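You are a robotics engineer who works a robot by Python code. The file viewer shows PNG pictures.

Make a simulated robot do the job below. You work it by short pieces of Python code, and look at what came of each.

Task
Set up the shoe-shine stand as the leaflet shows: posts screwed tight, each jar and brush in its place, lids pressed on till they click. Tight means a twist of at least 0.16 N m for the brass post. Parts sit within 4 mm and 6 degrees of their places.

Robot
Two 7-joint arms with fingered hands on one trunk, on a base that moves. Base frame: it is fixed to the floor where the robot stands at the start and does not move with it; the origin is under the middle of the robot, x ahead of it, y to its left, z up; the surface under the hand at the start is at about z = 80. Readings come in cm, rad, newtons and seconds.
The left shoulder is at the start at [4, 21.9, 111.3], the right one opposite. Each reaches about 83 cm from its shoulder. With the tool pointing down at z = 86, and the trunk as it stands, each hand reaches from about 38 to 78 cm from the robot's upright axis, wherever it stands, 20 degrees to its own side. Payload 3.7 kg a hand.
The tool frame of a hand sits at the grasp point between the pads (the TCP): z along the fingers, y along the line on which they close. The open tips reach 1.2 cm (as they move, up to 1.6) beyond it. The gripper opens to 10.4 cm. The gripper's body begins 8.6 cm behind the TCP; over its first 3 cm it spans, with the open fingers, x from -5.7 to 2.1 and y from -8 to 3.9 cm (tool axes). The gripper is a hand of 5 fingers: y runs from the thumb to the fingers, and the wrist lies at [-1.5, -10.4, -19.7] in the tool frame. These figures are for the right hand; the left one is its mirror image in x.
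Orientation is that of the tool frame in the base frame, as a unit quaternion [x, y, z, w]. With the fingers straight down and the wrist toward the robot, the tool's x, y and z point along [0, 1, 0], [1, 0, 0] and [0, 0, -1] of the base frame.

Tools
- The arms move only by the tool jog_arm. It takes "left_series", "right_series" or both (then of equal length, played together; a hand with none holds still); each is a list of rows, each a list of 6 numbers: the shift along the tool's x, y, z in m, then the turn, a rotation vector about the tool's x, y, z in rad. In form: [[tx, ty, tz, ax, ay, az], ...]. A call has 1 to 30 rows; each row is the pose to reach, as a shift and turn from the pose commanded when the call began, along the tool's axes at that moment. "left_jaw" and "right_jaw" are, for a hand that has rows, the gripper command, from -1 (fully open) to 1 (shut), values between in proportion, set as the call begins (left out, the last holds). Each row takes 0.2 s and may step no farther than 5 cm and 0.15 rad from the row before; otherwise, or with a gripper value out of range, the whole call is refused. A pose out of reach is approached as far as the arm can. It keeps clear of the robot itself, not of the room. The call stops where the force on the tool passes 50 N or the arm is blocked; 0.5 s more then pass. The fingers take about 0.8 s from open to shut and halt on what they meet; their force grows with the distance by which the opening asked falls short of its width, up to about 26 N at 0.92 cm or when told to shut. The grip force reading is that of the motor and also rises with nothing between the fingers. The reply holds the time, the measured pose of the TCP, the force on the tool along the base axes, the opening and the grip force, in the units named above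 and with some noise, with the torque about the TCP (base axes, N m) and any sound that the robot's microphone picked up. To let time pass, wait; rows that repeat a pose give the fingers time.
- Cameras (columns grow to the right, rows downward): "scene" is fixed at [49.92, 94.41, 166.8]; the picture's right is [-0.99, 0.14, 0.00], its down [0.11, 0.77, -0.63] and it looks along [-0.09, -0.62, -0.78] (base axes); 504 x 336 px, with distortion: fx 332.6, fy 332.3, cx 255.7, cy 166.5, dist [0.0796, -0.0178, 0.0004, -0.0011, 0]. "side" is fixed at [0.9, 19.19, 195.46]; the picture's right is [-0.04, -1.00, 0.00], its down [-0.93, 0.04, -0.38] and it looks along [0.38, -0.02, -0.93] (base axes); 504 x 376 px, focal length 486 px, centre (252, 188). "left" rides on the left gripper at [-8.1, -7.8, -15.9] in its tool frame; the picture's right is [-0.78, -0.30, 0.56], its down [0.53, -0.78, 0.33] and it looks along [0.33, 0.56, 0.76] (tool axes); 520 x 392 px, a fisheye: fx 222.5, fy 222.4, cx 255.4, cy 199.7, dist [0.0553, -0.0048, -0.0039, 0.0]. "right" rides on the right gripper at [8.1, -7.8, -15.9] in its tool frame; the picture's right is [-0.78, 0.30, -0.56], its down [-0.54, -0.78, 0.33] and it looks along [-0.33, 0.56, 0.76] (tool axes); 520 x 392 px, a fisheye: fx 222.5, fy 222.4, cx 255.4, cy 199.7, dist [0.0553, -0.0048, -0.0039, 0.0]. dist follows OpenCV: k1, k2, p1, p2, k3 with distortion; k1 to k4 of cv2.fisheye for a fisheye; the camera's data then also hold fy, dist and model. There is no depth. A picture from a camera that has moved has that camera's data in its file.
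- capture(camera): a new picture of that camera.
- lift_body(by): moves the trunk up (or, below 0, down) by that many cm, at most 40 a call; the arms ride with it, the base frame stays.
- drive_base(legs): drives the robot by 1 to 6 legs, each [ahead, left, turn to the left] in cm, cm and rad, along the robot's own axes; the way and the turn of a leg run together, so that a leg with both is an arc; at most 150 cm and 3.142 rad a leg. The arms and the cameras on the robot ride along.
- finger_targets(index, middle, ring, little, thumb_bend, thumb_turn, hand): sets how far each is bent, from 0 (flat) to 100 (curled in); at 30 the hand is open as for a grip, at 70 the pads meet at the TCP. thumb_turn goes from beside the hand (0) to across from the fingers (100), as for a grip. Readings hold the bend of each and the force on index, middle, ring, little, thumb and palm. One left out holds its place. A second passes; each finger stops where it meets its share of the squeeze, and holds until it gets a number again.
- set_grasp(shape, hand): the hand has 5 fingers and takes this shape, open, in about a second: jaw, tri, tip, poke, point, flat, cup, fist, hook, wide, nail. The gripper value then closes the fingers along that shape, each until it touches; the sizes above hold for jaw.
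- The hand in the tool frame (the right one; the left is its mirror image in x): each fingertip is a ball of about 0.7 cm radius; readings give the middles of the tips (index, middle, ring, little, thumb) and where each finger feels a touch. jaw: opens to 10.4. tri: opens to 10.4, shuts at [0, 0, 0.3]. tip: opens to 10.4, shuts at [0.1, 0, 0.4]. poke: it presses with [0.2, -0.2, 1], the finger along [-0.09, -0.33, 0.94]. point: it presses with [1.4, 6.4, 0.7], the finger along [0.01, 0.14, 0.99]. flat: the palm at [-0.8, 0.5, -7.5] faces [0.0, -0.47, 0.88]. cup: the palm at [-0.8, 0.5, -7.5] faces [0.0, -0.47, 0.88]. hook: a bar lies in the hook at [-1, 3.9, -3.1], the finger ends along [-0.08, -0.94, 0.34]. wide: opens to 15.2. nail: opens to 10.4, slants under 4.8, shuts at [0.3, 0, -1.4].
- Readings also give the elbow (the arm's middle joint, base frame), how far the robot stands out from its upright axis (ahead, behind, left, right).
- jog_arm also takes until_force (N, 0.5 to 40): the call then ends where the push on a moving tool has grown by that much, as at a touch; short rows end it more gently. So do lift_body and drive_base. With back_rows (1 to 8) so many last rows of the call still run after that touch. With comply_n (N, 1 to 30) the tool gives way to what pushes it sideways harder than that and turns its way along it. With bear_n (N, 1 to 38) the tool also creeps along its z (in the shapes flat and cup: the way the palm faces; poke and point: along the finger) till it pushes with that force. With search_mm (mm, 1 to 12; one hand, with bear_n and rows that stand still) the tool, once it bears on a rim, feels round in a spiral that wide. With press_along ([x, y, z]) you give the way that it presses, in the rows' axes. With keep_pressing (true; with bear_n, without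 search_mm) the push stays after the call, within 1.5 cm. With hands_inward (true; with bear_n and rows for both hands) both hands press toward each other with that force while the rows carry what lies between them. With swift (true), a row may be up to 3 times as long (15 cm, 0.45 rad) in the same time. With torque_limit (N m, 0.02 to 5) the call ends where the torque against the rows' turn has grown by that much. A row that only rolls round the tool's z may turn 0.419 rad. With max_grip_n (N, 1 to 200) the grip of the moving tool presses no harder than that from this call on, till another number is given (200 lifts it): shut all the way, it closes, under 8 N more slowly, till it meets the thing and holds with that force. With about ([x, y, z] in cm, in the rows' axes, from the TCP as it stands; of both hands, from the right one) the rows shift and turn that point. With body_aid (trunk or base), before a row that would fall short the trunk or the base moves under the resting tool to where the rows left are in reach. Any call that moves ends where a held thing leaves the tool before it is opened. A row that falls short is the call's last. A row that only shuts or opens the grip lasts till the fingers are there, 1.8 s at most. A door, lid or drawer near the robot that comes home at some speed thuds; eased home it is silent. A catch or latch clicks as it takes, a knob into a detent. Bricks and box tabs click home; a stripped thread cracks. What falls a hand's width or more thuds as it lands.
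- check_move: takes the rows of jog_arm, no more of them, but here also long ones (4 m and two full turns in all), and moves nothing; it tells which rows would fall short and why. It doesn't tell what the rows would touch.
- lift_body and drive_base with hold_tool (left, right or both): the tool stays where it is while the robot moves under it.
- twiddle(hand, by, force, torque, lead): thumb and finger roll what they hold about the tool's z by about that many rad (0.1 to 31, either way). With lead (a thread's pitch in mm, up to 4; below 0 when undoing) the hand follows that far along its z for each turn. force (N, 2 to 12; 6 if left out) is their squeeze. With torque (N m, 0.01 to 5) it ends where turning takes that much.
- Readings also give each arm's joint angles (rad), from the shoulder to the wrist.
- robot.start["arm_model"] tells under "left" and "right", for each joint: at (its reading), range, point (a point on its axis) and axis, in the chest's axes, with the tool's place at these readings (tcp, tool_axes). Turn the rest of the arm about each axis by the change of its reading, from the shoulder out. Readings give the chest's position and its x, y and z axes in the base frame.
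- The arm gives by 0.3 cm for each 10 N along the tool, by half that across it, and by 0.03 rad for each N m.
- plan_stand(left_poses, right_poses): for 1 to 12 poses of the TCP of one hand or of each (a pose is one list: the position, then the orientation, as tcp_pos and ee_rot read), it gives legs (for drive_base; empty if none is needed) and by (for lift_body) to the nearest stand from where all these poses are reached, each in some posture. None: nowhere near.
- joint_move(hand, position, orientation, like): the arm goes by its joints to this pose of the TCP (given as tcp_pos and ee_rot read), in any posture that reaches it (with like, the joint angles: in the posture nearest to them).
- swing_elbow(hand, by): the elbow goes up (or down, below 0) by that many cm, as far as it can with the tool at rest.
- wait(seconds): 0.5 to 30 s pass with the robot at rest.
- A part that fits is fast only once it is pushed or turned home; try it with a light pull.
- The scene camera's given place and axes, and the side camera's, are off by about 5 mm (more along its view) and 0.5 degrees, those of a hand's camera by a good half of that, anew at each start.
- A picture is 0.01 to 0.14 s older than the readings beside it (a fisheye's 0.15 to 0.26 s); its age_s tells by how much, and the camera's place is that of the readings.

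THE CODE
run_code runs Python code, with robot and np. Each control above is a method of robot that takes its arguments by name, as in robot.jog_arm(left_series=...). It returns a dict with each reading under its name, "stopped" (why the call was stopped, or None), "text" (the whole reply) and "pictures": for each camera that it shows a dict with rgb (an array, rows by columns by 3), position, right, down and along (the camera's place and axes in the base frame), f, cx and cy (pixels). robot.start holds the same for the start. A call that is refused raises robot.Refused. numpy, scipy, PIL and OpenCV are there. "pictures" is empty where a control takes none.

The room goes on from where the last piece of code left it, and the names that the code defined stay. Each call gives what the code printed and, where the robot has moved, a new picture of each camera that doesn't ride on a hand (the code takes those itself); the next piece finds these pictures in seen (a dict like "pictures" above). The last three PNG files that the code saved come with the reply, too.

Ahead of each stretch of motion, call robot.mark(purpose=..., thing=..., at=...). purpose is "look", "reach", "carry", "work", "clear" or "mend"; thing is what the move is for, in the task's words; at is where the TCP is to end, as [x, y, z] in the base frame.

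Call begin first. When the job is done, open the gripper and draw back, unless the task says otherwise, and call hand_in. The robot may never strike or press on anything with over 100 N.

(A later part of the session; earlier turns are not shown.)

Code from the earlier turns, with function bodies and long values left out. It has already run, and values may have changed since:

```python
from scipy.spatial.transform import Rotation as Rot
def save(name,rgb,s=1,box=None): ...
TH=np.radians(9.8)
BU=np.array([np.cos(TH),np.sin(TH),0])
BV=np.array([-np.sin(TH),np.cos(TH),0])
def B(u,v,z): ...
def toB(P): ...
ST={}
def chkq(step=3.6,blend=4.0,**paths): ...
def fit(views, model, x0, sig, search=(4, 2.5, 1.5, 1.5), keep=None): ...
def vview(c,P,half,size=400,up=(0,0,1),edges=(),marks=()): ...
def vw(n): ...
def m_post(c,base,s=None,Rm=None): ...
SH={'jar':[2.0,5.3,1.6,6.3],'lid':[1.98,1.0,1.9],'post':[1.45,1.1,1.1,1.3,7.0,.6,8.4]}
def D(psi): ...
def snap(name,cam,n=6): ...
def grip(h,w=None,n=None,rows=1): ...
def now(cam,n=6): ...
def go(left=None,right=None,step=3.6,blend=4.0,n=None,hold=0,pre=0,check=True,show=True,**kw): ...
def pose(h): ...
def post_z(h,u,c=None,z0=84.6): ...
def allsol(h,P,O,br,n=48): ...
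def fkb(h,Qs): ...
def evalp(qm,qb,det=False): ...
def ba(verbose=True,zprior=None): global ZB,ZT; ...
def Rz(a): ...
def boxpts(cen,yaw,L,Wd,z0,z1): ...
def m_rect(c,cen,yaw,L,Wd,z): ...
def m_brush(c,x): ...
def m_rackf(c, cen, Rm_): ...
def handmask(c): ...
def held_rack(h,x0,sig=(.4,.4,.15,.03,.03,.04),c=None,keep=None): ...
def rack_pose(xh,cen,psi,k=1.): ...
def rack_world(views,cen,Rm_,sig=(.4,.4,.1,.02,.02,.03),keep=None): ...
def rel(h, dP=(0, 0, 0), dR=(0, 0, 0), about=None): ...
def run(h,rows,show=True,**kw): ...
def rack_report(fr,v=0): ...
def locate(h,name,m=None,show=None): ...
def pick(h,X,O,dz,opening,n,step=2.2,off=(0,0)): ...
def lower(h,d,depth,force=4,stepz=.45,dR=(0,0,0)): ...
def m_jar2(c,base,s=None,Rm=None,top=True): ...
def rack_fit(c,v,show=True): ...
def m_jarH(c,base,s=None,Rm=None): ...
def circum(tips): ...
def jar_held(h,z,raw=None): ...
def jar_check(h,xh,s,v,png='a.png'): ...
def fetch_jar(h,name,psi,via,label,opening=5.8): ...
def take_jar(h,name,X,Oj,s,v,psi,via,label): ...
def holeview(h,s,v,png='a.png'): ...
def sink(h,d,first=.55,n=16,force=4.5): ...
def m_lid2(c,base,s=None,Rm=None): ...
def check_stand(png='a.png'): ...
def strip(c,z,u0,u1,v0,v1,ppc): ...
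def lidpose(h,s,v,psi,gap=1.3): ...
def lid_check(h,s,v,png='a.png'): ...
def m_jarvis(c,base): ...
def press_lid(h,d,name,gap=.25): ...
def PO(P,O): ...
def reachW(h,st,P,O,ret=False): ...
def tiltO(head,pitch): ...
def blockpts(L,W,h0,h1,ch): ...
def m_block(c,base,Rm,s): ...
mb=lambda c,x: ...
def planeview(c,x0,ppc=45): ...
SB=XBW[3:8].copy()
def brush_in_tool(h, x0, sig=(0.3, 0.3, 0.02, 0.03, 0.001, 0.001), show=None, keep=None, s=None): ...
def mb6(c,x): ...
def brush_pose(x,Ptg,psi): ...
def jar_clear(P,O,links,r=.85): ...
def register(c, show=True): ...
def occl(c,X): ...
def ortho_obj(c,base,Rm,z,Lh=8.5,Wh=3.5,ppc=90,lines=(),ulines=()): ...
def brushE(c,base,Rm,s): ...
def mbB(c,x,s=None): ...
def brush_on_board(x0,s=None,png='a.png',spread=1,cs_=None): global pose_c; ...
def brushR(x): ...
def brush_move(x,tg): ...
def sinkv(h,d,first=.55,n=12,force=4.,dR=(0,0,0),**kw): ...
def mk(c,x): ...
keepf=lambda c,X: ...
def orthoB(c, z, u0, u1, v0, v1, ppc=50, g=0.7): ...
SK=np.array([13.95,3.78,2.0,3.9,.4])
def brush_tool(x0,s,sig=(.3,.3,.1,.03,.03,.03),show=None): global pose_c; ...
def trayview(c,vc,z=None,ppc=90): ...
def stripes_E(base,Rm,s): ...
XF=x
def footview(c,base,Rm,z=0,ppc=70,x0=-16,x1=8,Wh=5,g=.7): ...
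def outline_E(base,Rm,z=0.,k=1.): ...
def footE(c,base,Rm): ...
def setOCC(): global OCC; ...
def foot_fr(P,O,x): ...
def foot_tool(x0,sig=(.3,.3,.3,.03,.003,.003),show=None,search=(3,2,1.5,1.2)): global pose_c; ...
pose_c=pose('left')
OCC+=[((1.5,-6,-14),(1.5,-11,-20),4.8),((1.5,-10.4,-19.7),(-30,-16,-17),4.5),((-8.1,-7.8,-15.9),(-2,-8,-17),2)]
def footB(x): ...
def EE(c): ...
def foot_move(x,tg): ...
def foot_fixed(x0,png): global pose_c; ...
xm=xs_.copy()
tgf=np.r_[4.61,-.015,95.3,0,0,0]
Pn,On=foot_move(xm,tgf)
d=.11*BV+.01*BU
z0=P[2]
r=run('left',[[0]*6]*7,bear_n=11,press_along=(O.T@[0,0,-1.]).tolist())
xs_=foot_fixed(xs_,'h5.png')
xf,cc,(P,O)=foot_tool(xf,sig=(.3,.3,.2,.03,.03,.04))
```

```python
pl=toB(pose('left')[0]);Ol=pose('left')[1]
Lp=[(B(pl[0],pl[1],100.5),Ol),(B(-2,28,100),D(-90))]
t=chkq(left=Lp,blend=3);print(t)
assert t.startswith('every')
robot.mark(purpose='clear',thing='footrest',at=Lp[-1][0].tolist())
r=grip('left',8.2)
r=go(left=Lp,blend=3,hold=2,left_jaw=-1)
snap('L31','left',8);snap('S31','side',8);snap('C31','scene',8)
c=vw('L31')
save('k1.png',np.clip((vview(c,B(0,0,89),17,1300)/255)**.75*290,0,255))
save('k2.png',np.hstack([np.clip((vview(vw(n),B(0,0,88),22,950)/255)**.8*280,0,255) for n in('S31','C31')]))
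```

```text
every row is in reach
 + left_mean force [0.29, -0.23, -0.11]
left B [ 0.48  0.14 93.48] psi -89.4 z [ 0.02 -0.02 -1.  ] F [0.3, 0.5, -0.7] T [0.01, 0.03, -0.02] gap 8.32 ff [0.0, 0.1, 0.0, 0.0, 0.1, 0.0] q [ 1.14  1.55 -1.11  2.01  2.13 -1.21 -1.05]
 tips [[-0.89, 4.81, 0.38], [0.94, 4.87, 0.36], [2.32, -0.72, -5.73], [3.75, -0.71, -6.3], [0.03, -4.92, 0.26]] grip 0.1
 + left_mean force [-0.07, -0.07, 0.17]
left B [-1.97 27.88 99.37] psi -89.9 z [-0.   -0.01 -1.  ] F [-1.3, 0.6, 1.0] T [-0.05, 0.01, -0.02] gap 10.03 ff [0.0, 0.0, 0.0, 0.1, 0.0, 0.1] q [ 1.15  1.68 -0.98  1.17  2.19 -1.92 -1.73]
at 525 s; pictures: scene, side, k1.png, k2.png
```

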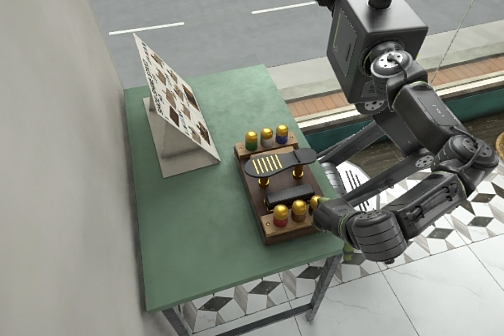

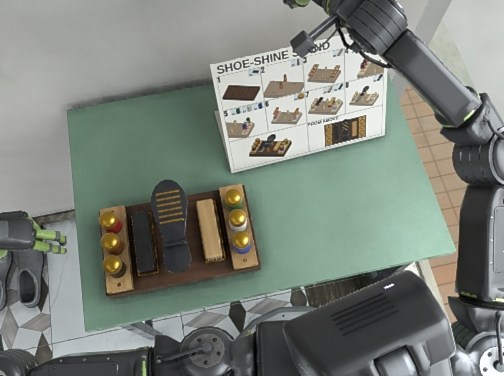

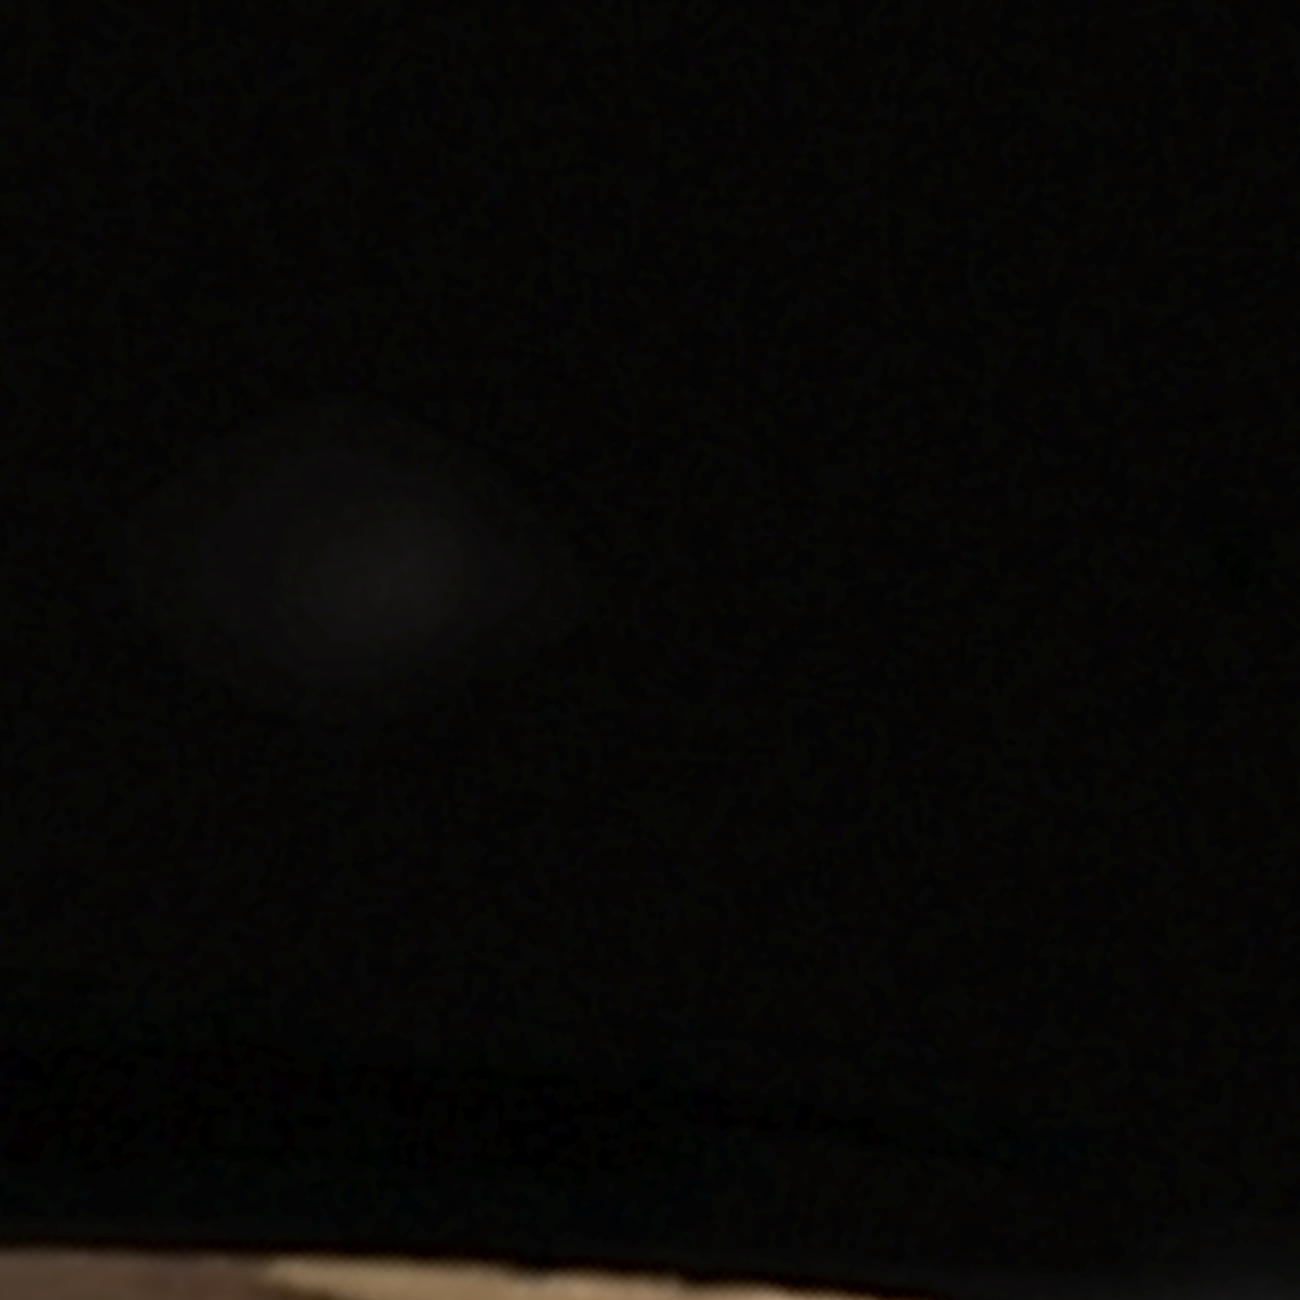

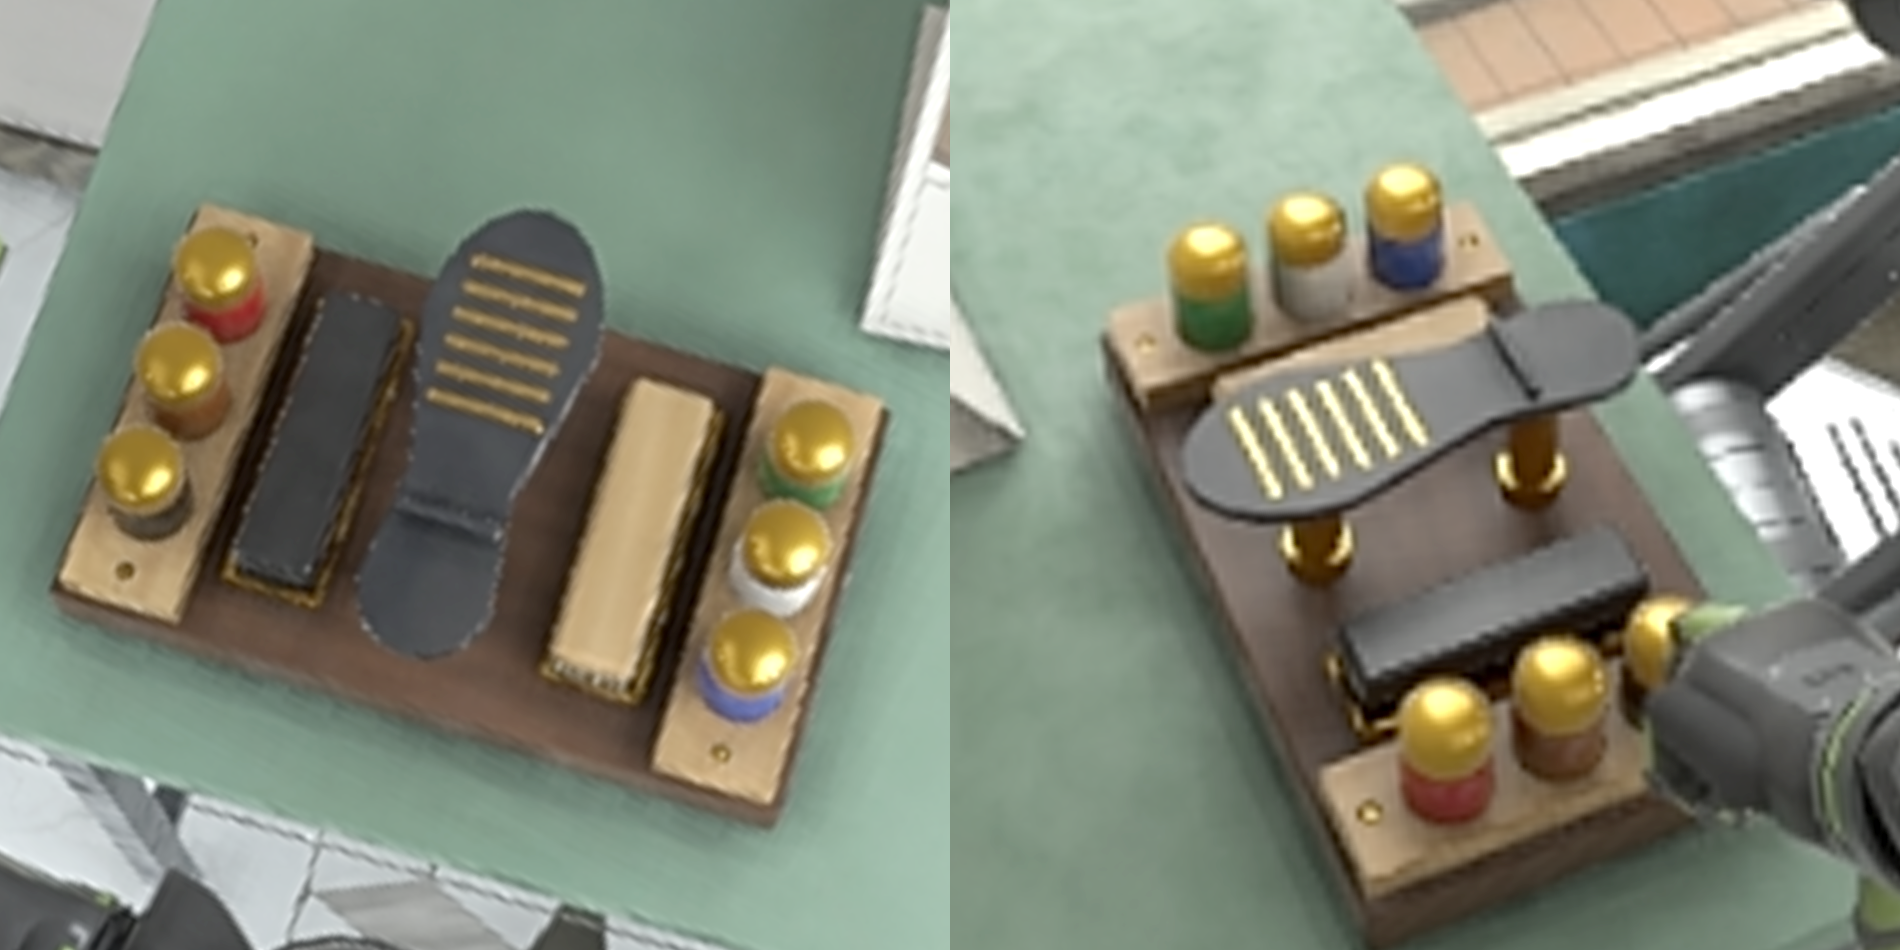

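```python
print(ST['left_elbow'],ST['chest position'],ST.get('left_mean force'))
vs=[vw('S31'),vw('C31')];pose_c=pose('left');setOCC();OCC+=[((1.5,-6,-14),(1.5,-11,-20),4.8)]
x,q=fit(vs,lambda c,x:footE(c,*footB(x)),xs_,[.3,.3,.3,.02,.02,.01],(2,1.5,1.2,1.0),keep=occl);print('footrest',x[:3],np.degrees(x[3:]),q);XFF=x
x0,q=fit([vw('S20'),vw('C2')],lambda c,x:footE(c,*footB(x)),np.r_[4.6,-45.75,82.65,XF[3],0,0],[.3,.3,.3,.02,.002,.002],(2,1.5,1.2,1.0));print('footrest on the table',x0[:3],q)
for s in(-5.5,5.47):
    y,q=fit([vw(n) for n in('S22','S23','C29','C27')],lambda c,y:m_post(c,B(y[0],y[1],y[2]),s=list(SH['post'][:4])+[y[3],.6,y[3]+1.49]),[s,0,84.27,6.9],[.2,.2,.2,.3],(2,1.5,1.2));print('post',y,'collar top',y[2]+y[3],q)
E=[[],[]]
for nm,v,s in(('black',7.785,SK),('wood',-7.785,SB)):
    mbl=lambda c,x:m_block(c,B(*x[:3]),Rz(TH+x[3])@Rot.from_rotvec([x[4],x[5],0]).as_matrix(),s)
    x,q=fit(vs if nm=='black' else [vs[0],vs[1]],mbl,[0,v,84.2,0,0,0],[.3,.3,.3,.02,.01,.02],(2,1.5,1.2),keep=(lambda c,X:np.ones(len(X),bool) if (c is vs[0] or nm=='black') else np.array([toB(p)[1]<-8.5 for p in X])));print(nm,x[:3],np.degrees(x[3:]),'%.2f'%q)
    for i in(0,1): E[i].append(mbl(vs[i],x)[0])
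for v in(14.38,-14.38):
    for s in(5.19,0,-5.19):
        x,q=fit(vs,lambda c,x:m_lid2(c,B(*x)),[s,v,89.9],[.3,.3,.3],(2,1.5,1.2),keep=occl);print('lid',s,v,x,'%.2f'%q)
        for i in(0,1): E[i].append(m_lid2(vs[i],B(*x))[0])
save('k3.png',np.hstack([np.clip((vview(c,B(0,0,88),21,950,edges=[np.vstack(E[i]),footE(c,*footB(XFF))])/255)**.8*280,0,255) for i,c in enumerate(vs)]))
save('k4.png',np.hstack([vw('L31')['rgb'],now('right')['rgb']]),1.7)
```

```text
[3.04, 57.25, 114.13] [0.19, 3.68, 112.57] [-0.07, -0.07, 0.17]
footrest [ 4.59 -0.02 93.68] [ 0.28  0.24 -0.02] 0.9310344827586207
footrest on the table [  4.61 -45.68  82.68] 0.9109195402298851
post [-5.48  0.01 84.34  7.  ] collar top 91.34060754837783 0.9
post [ 5.48  0.   84.38  6.83] collar top 91.21132297911973 0.9136904761904762
black [ 0.05  7.75 84.25] [-0.11 -0.11 -0.01] 0.80
wood [ 0.01 -7.64 84.3 ] [-0.01 -0.15  0.17] 0.96
lid 5.19 14.38 [ 5.32 14.32 89.79] 0.74
lid 0 14.38 [ 0.25 14.32 89.88] 0.70
lid -5.19 14.38 [-5.06 14.26 89.74] 0.81
lid 5.19 -14.38 [  5.2  -14.4   89.81] 0.88
lid 0 -14.38 [  0.08 -14.42  89.92] 0.86
lid -5.19 -14.38 [ -5.11 -14.31  89.84] 0.78
at 525 s; pictures: k3.png, k4.png
```

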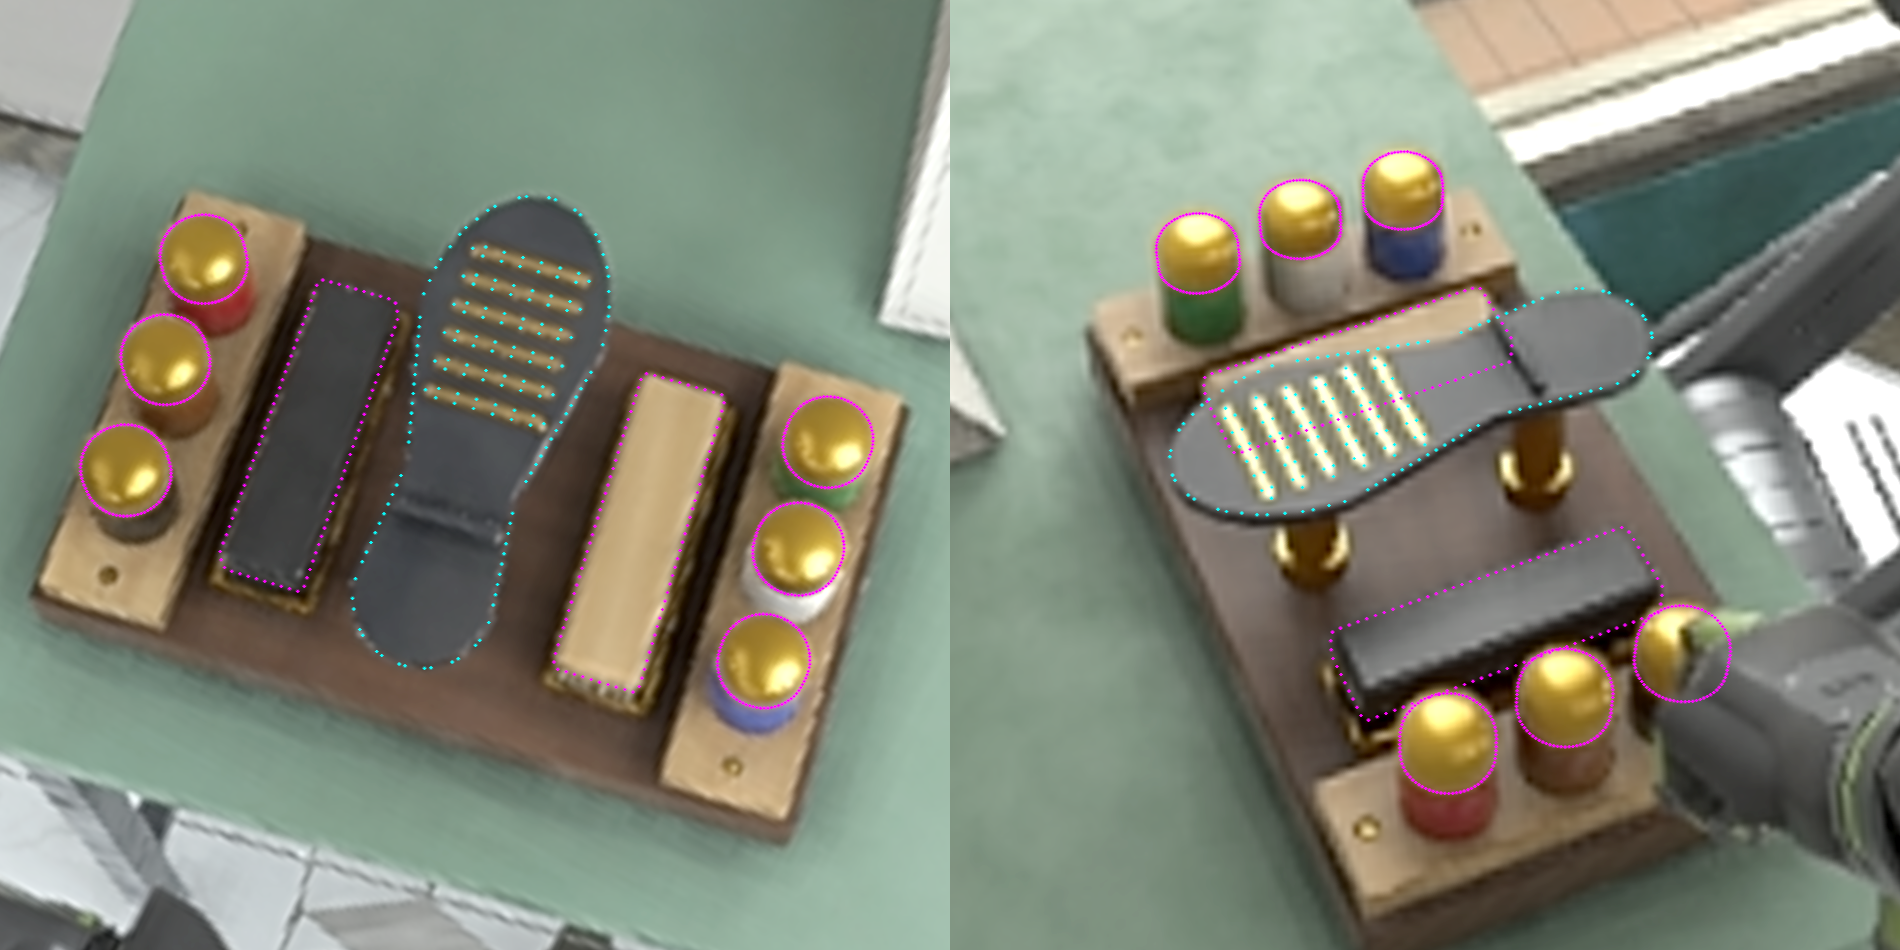

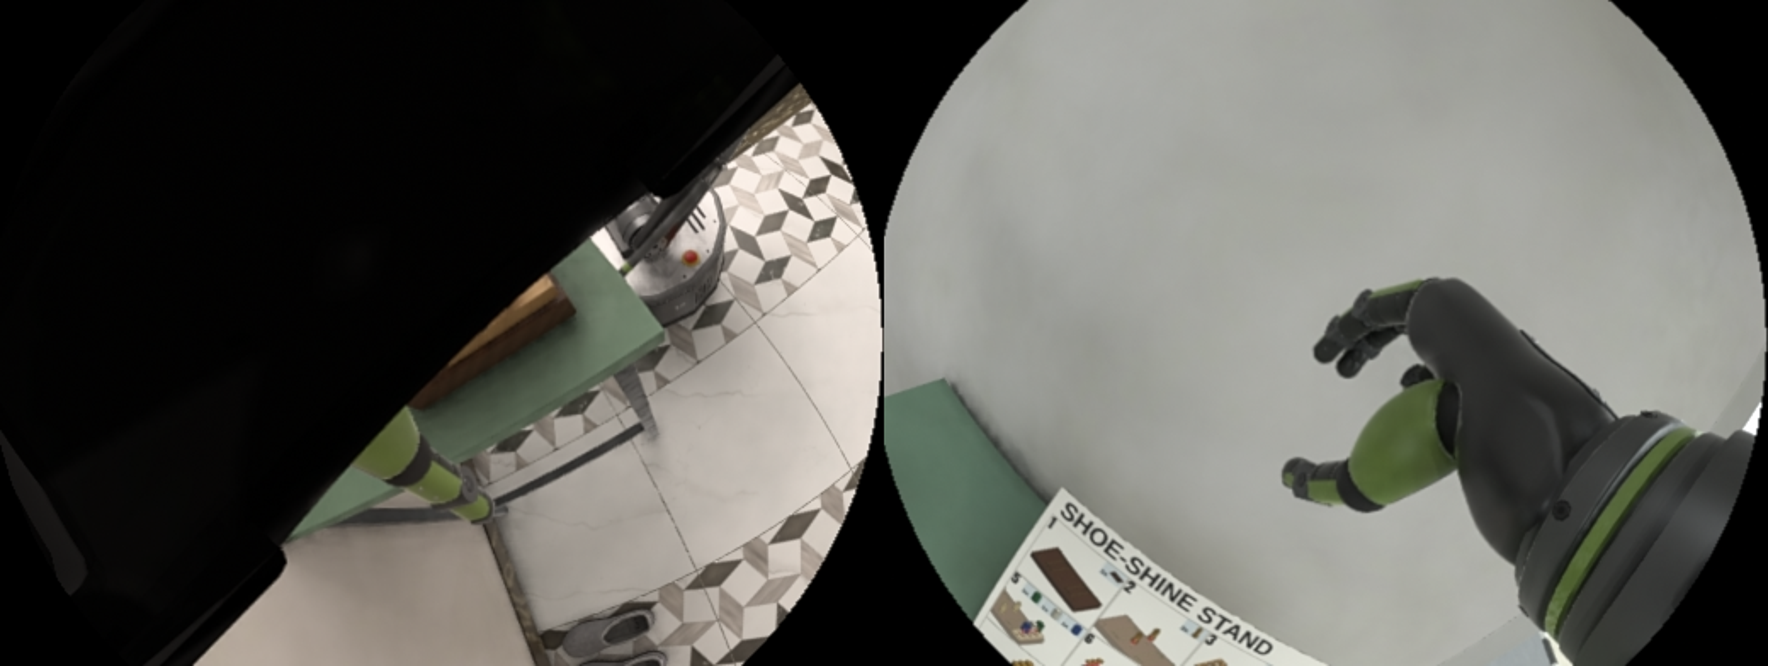

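Request:
hand_in()

```text
Handed in.
```

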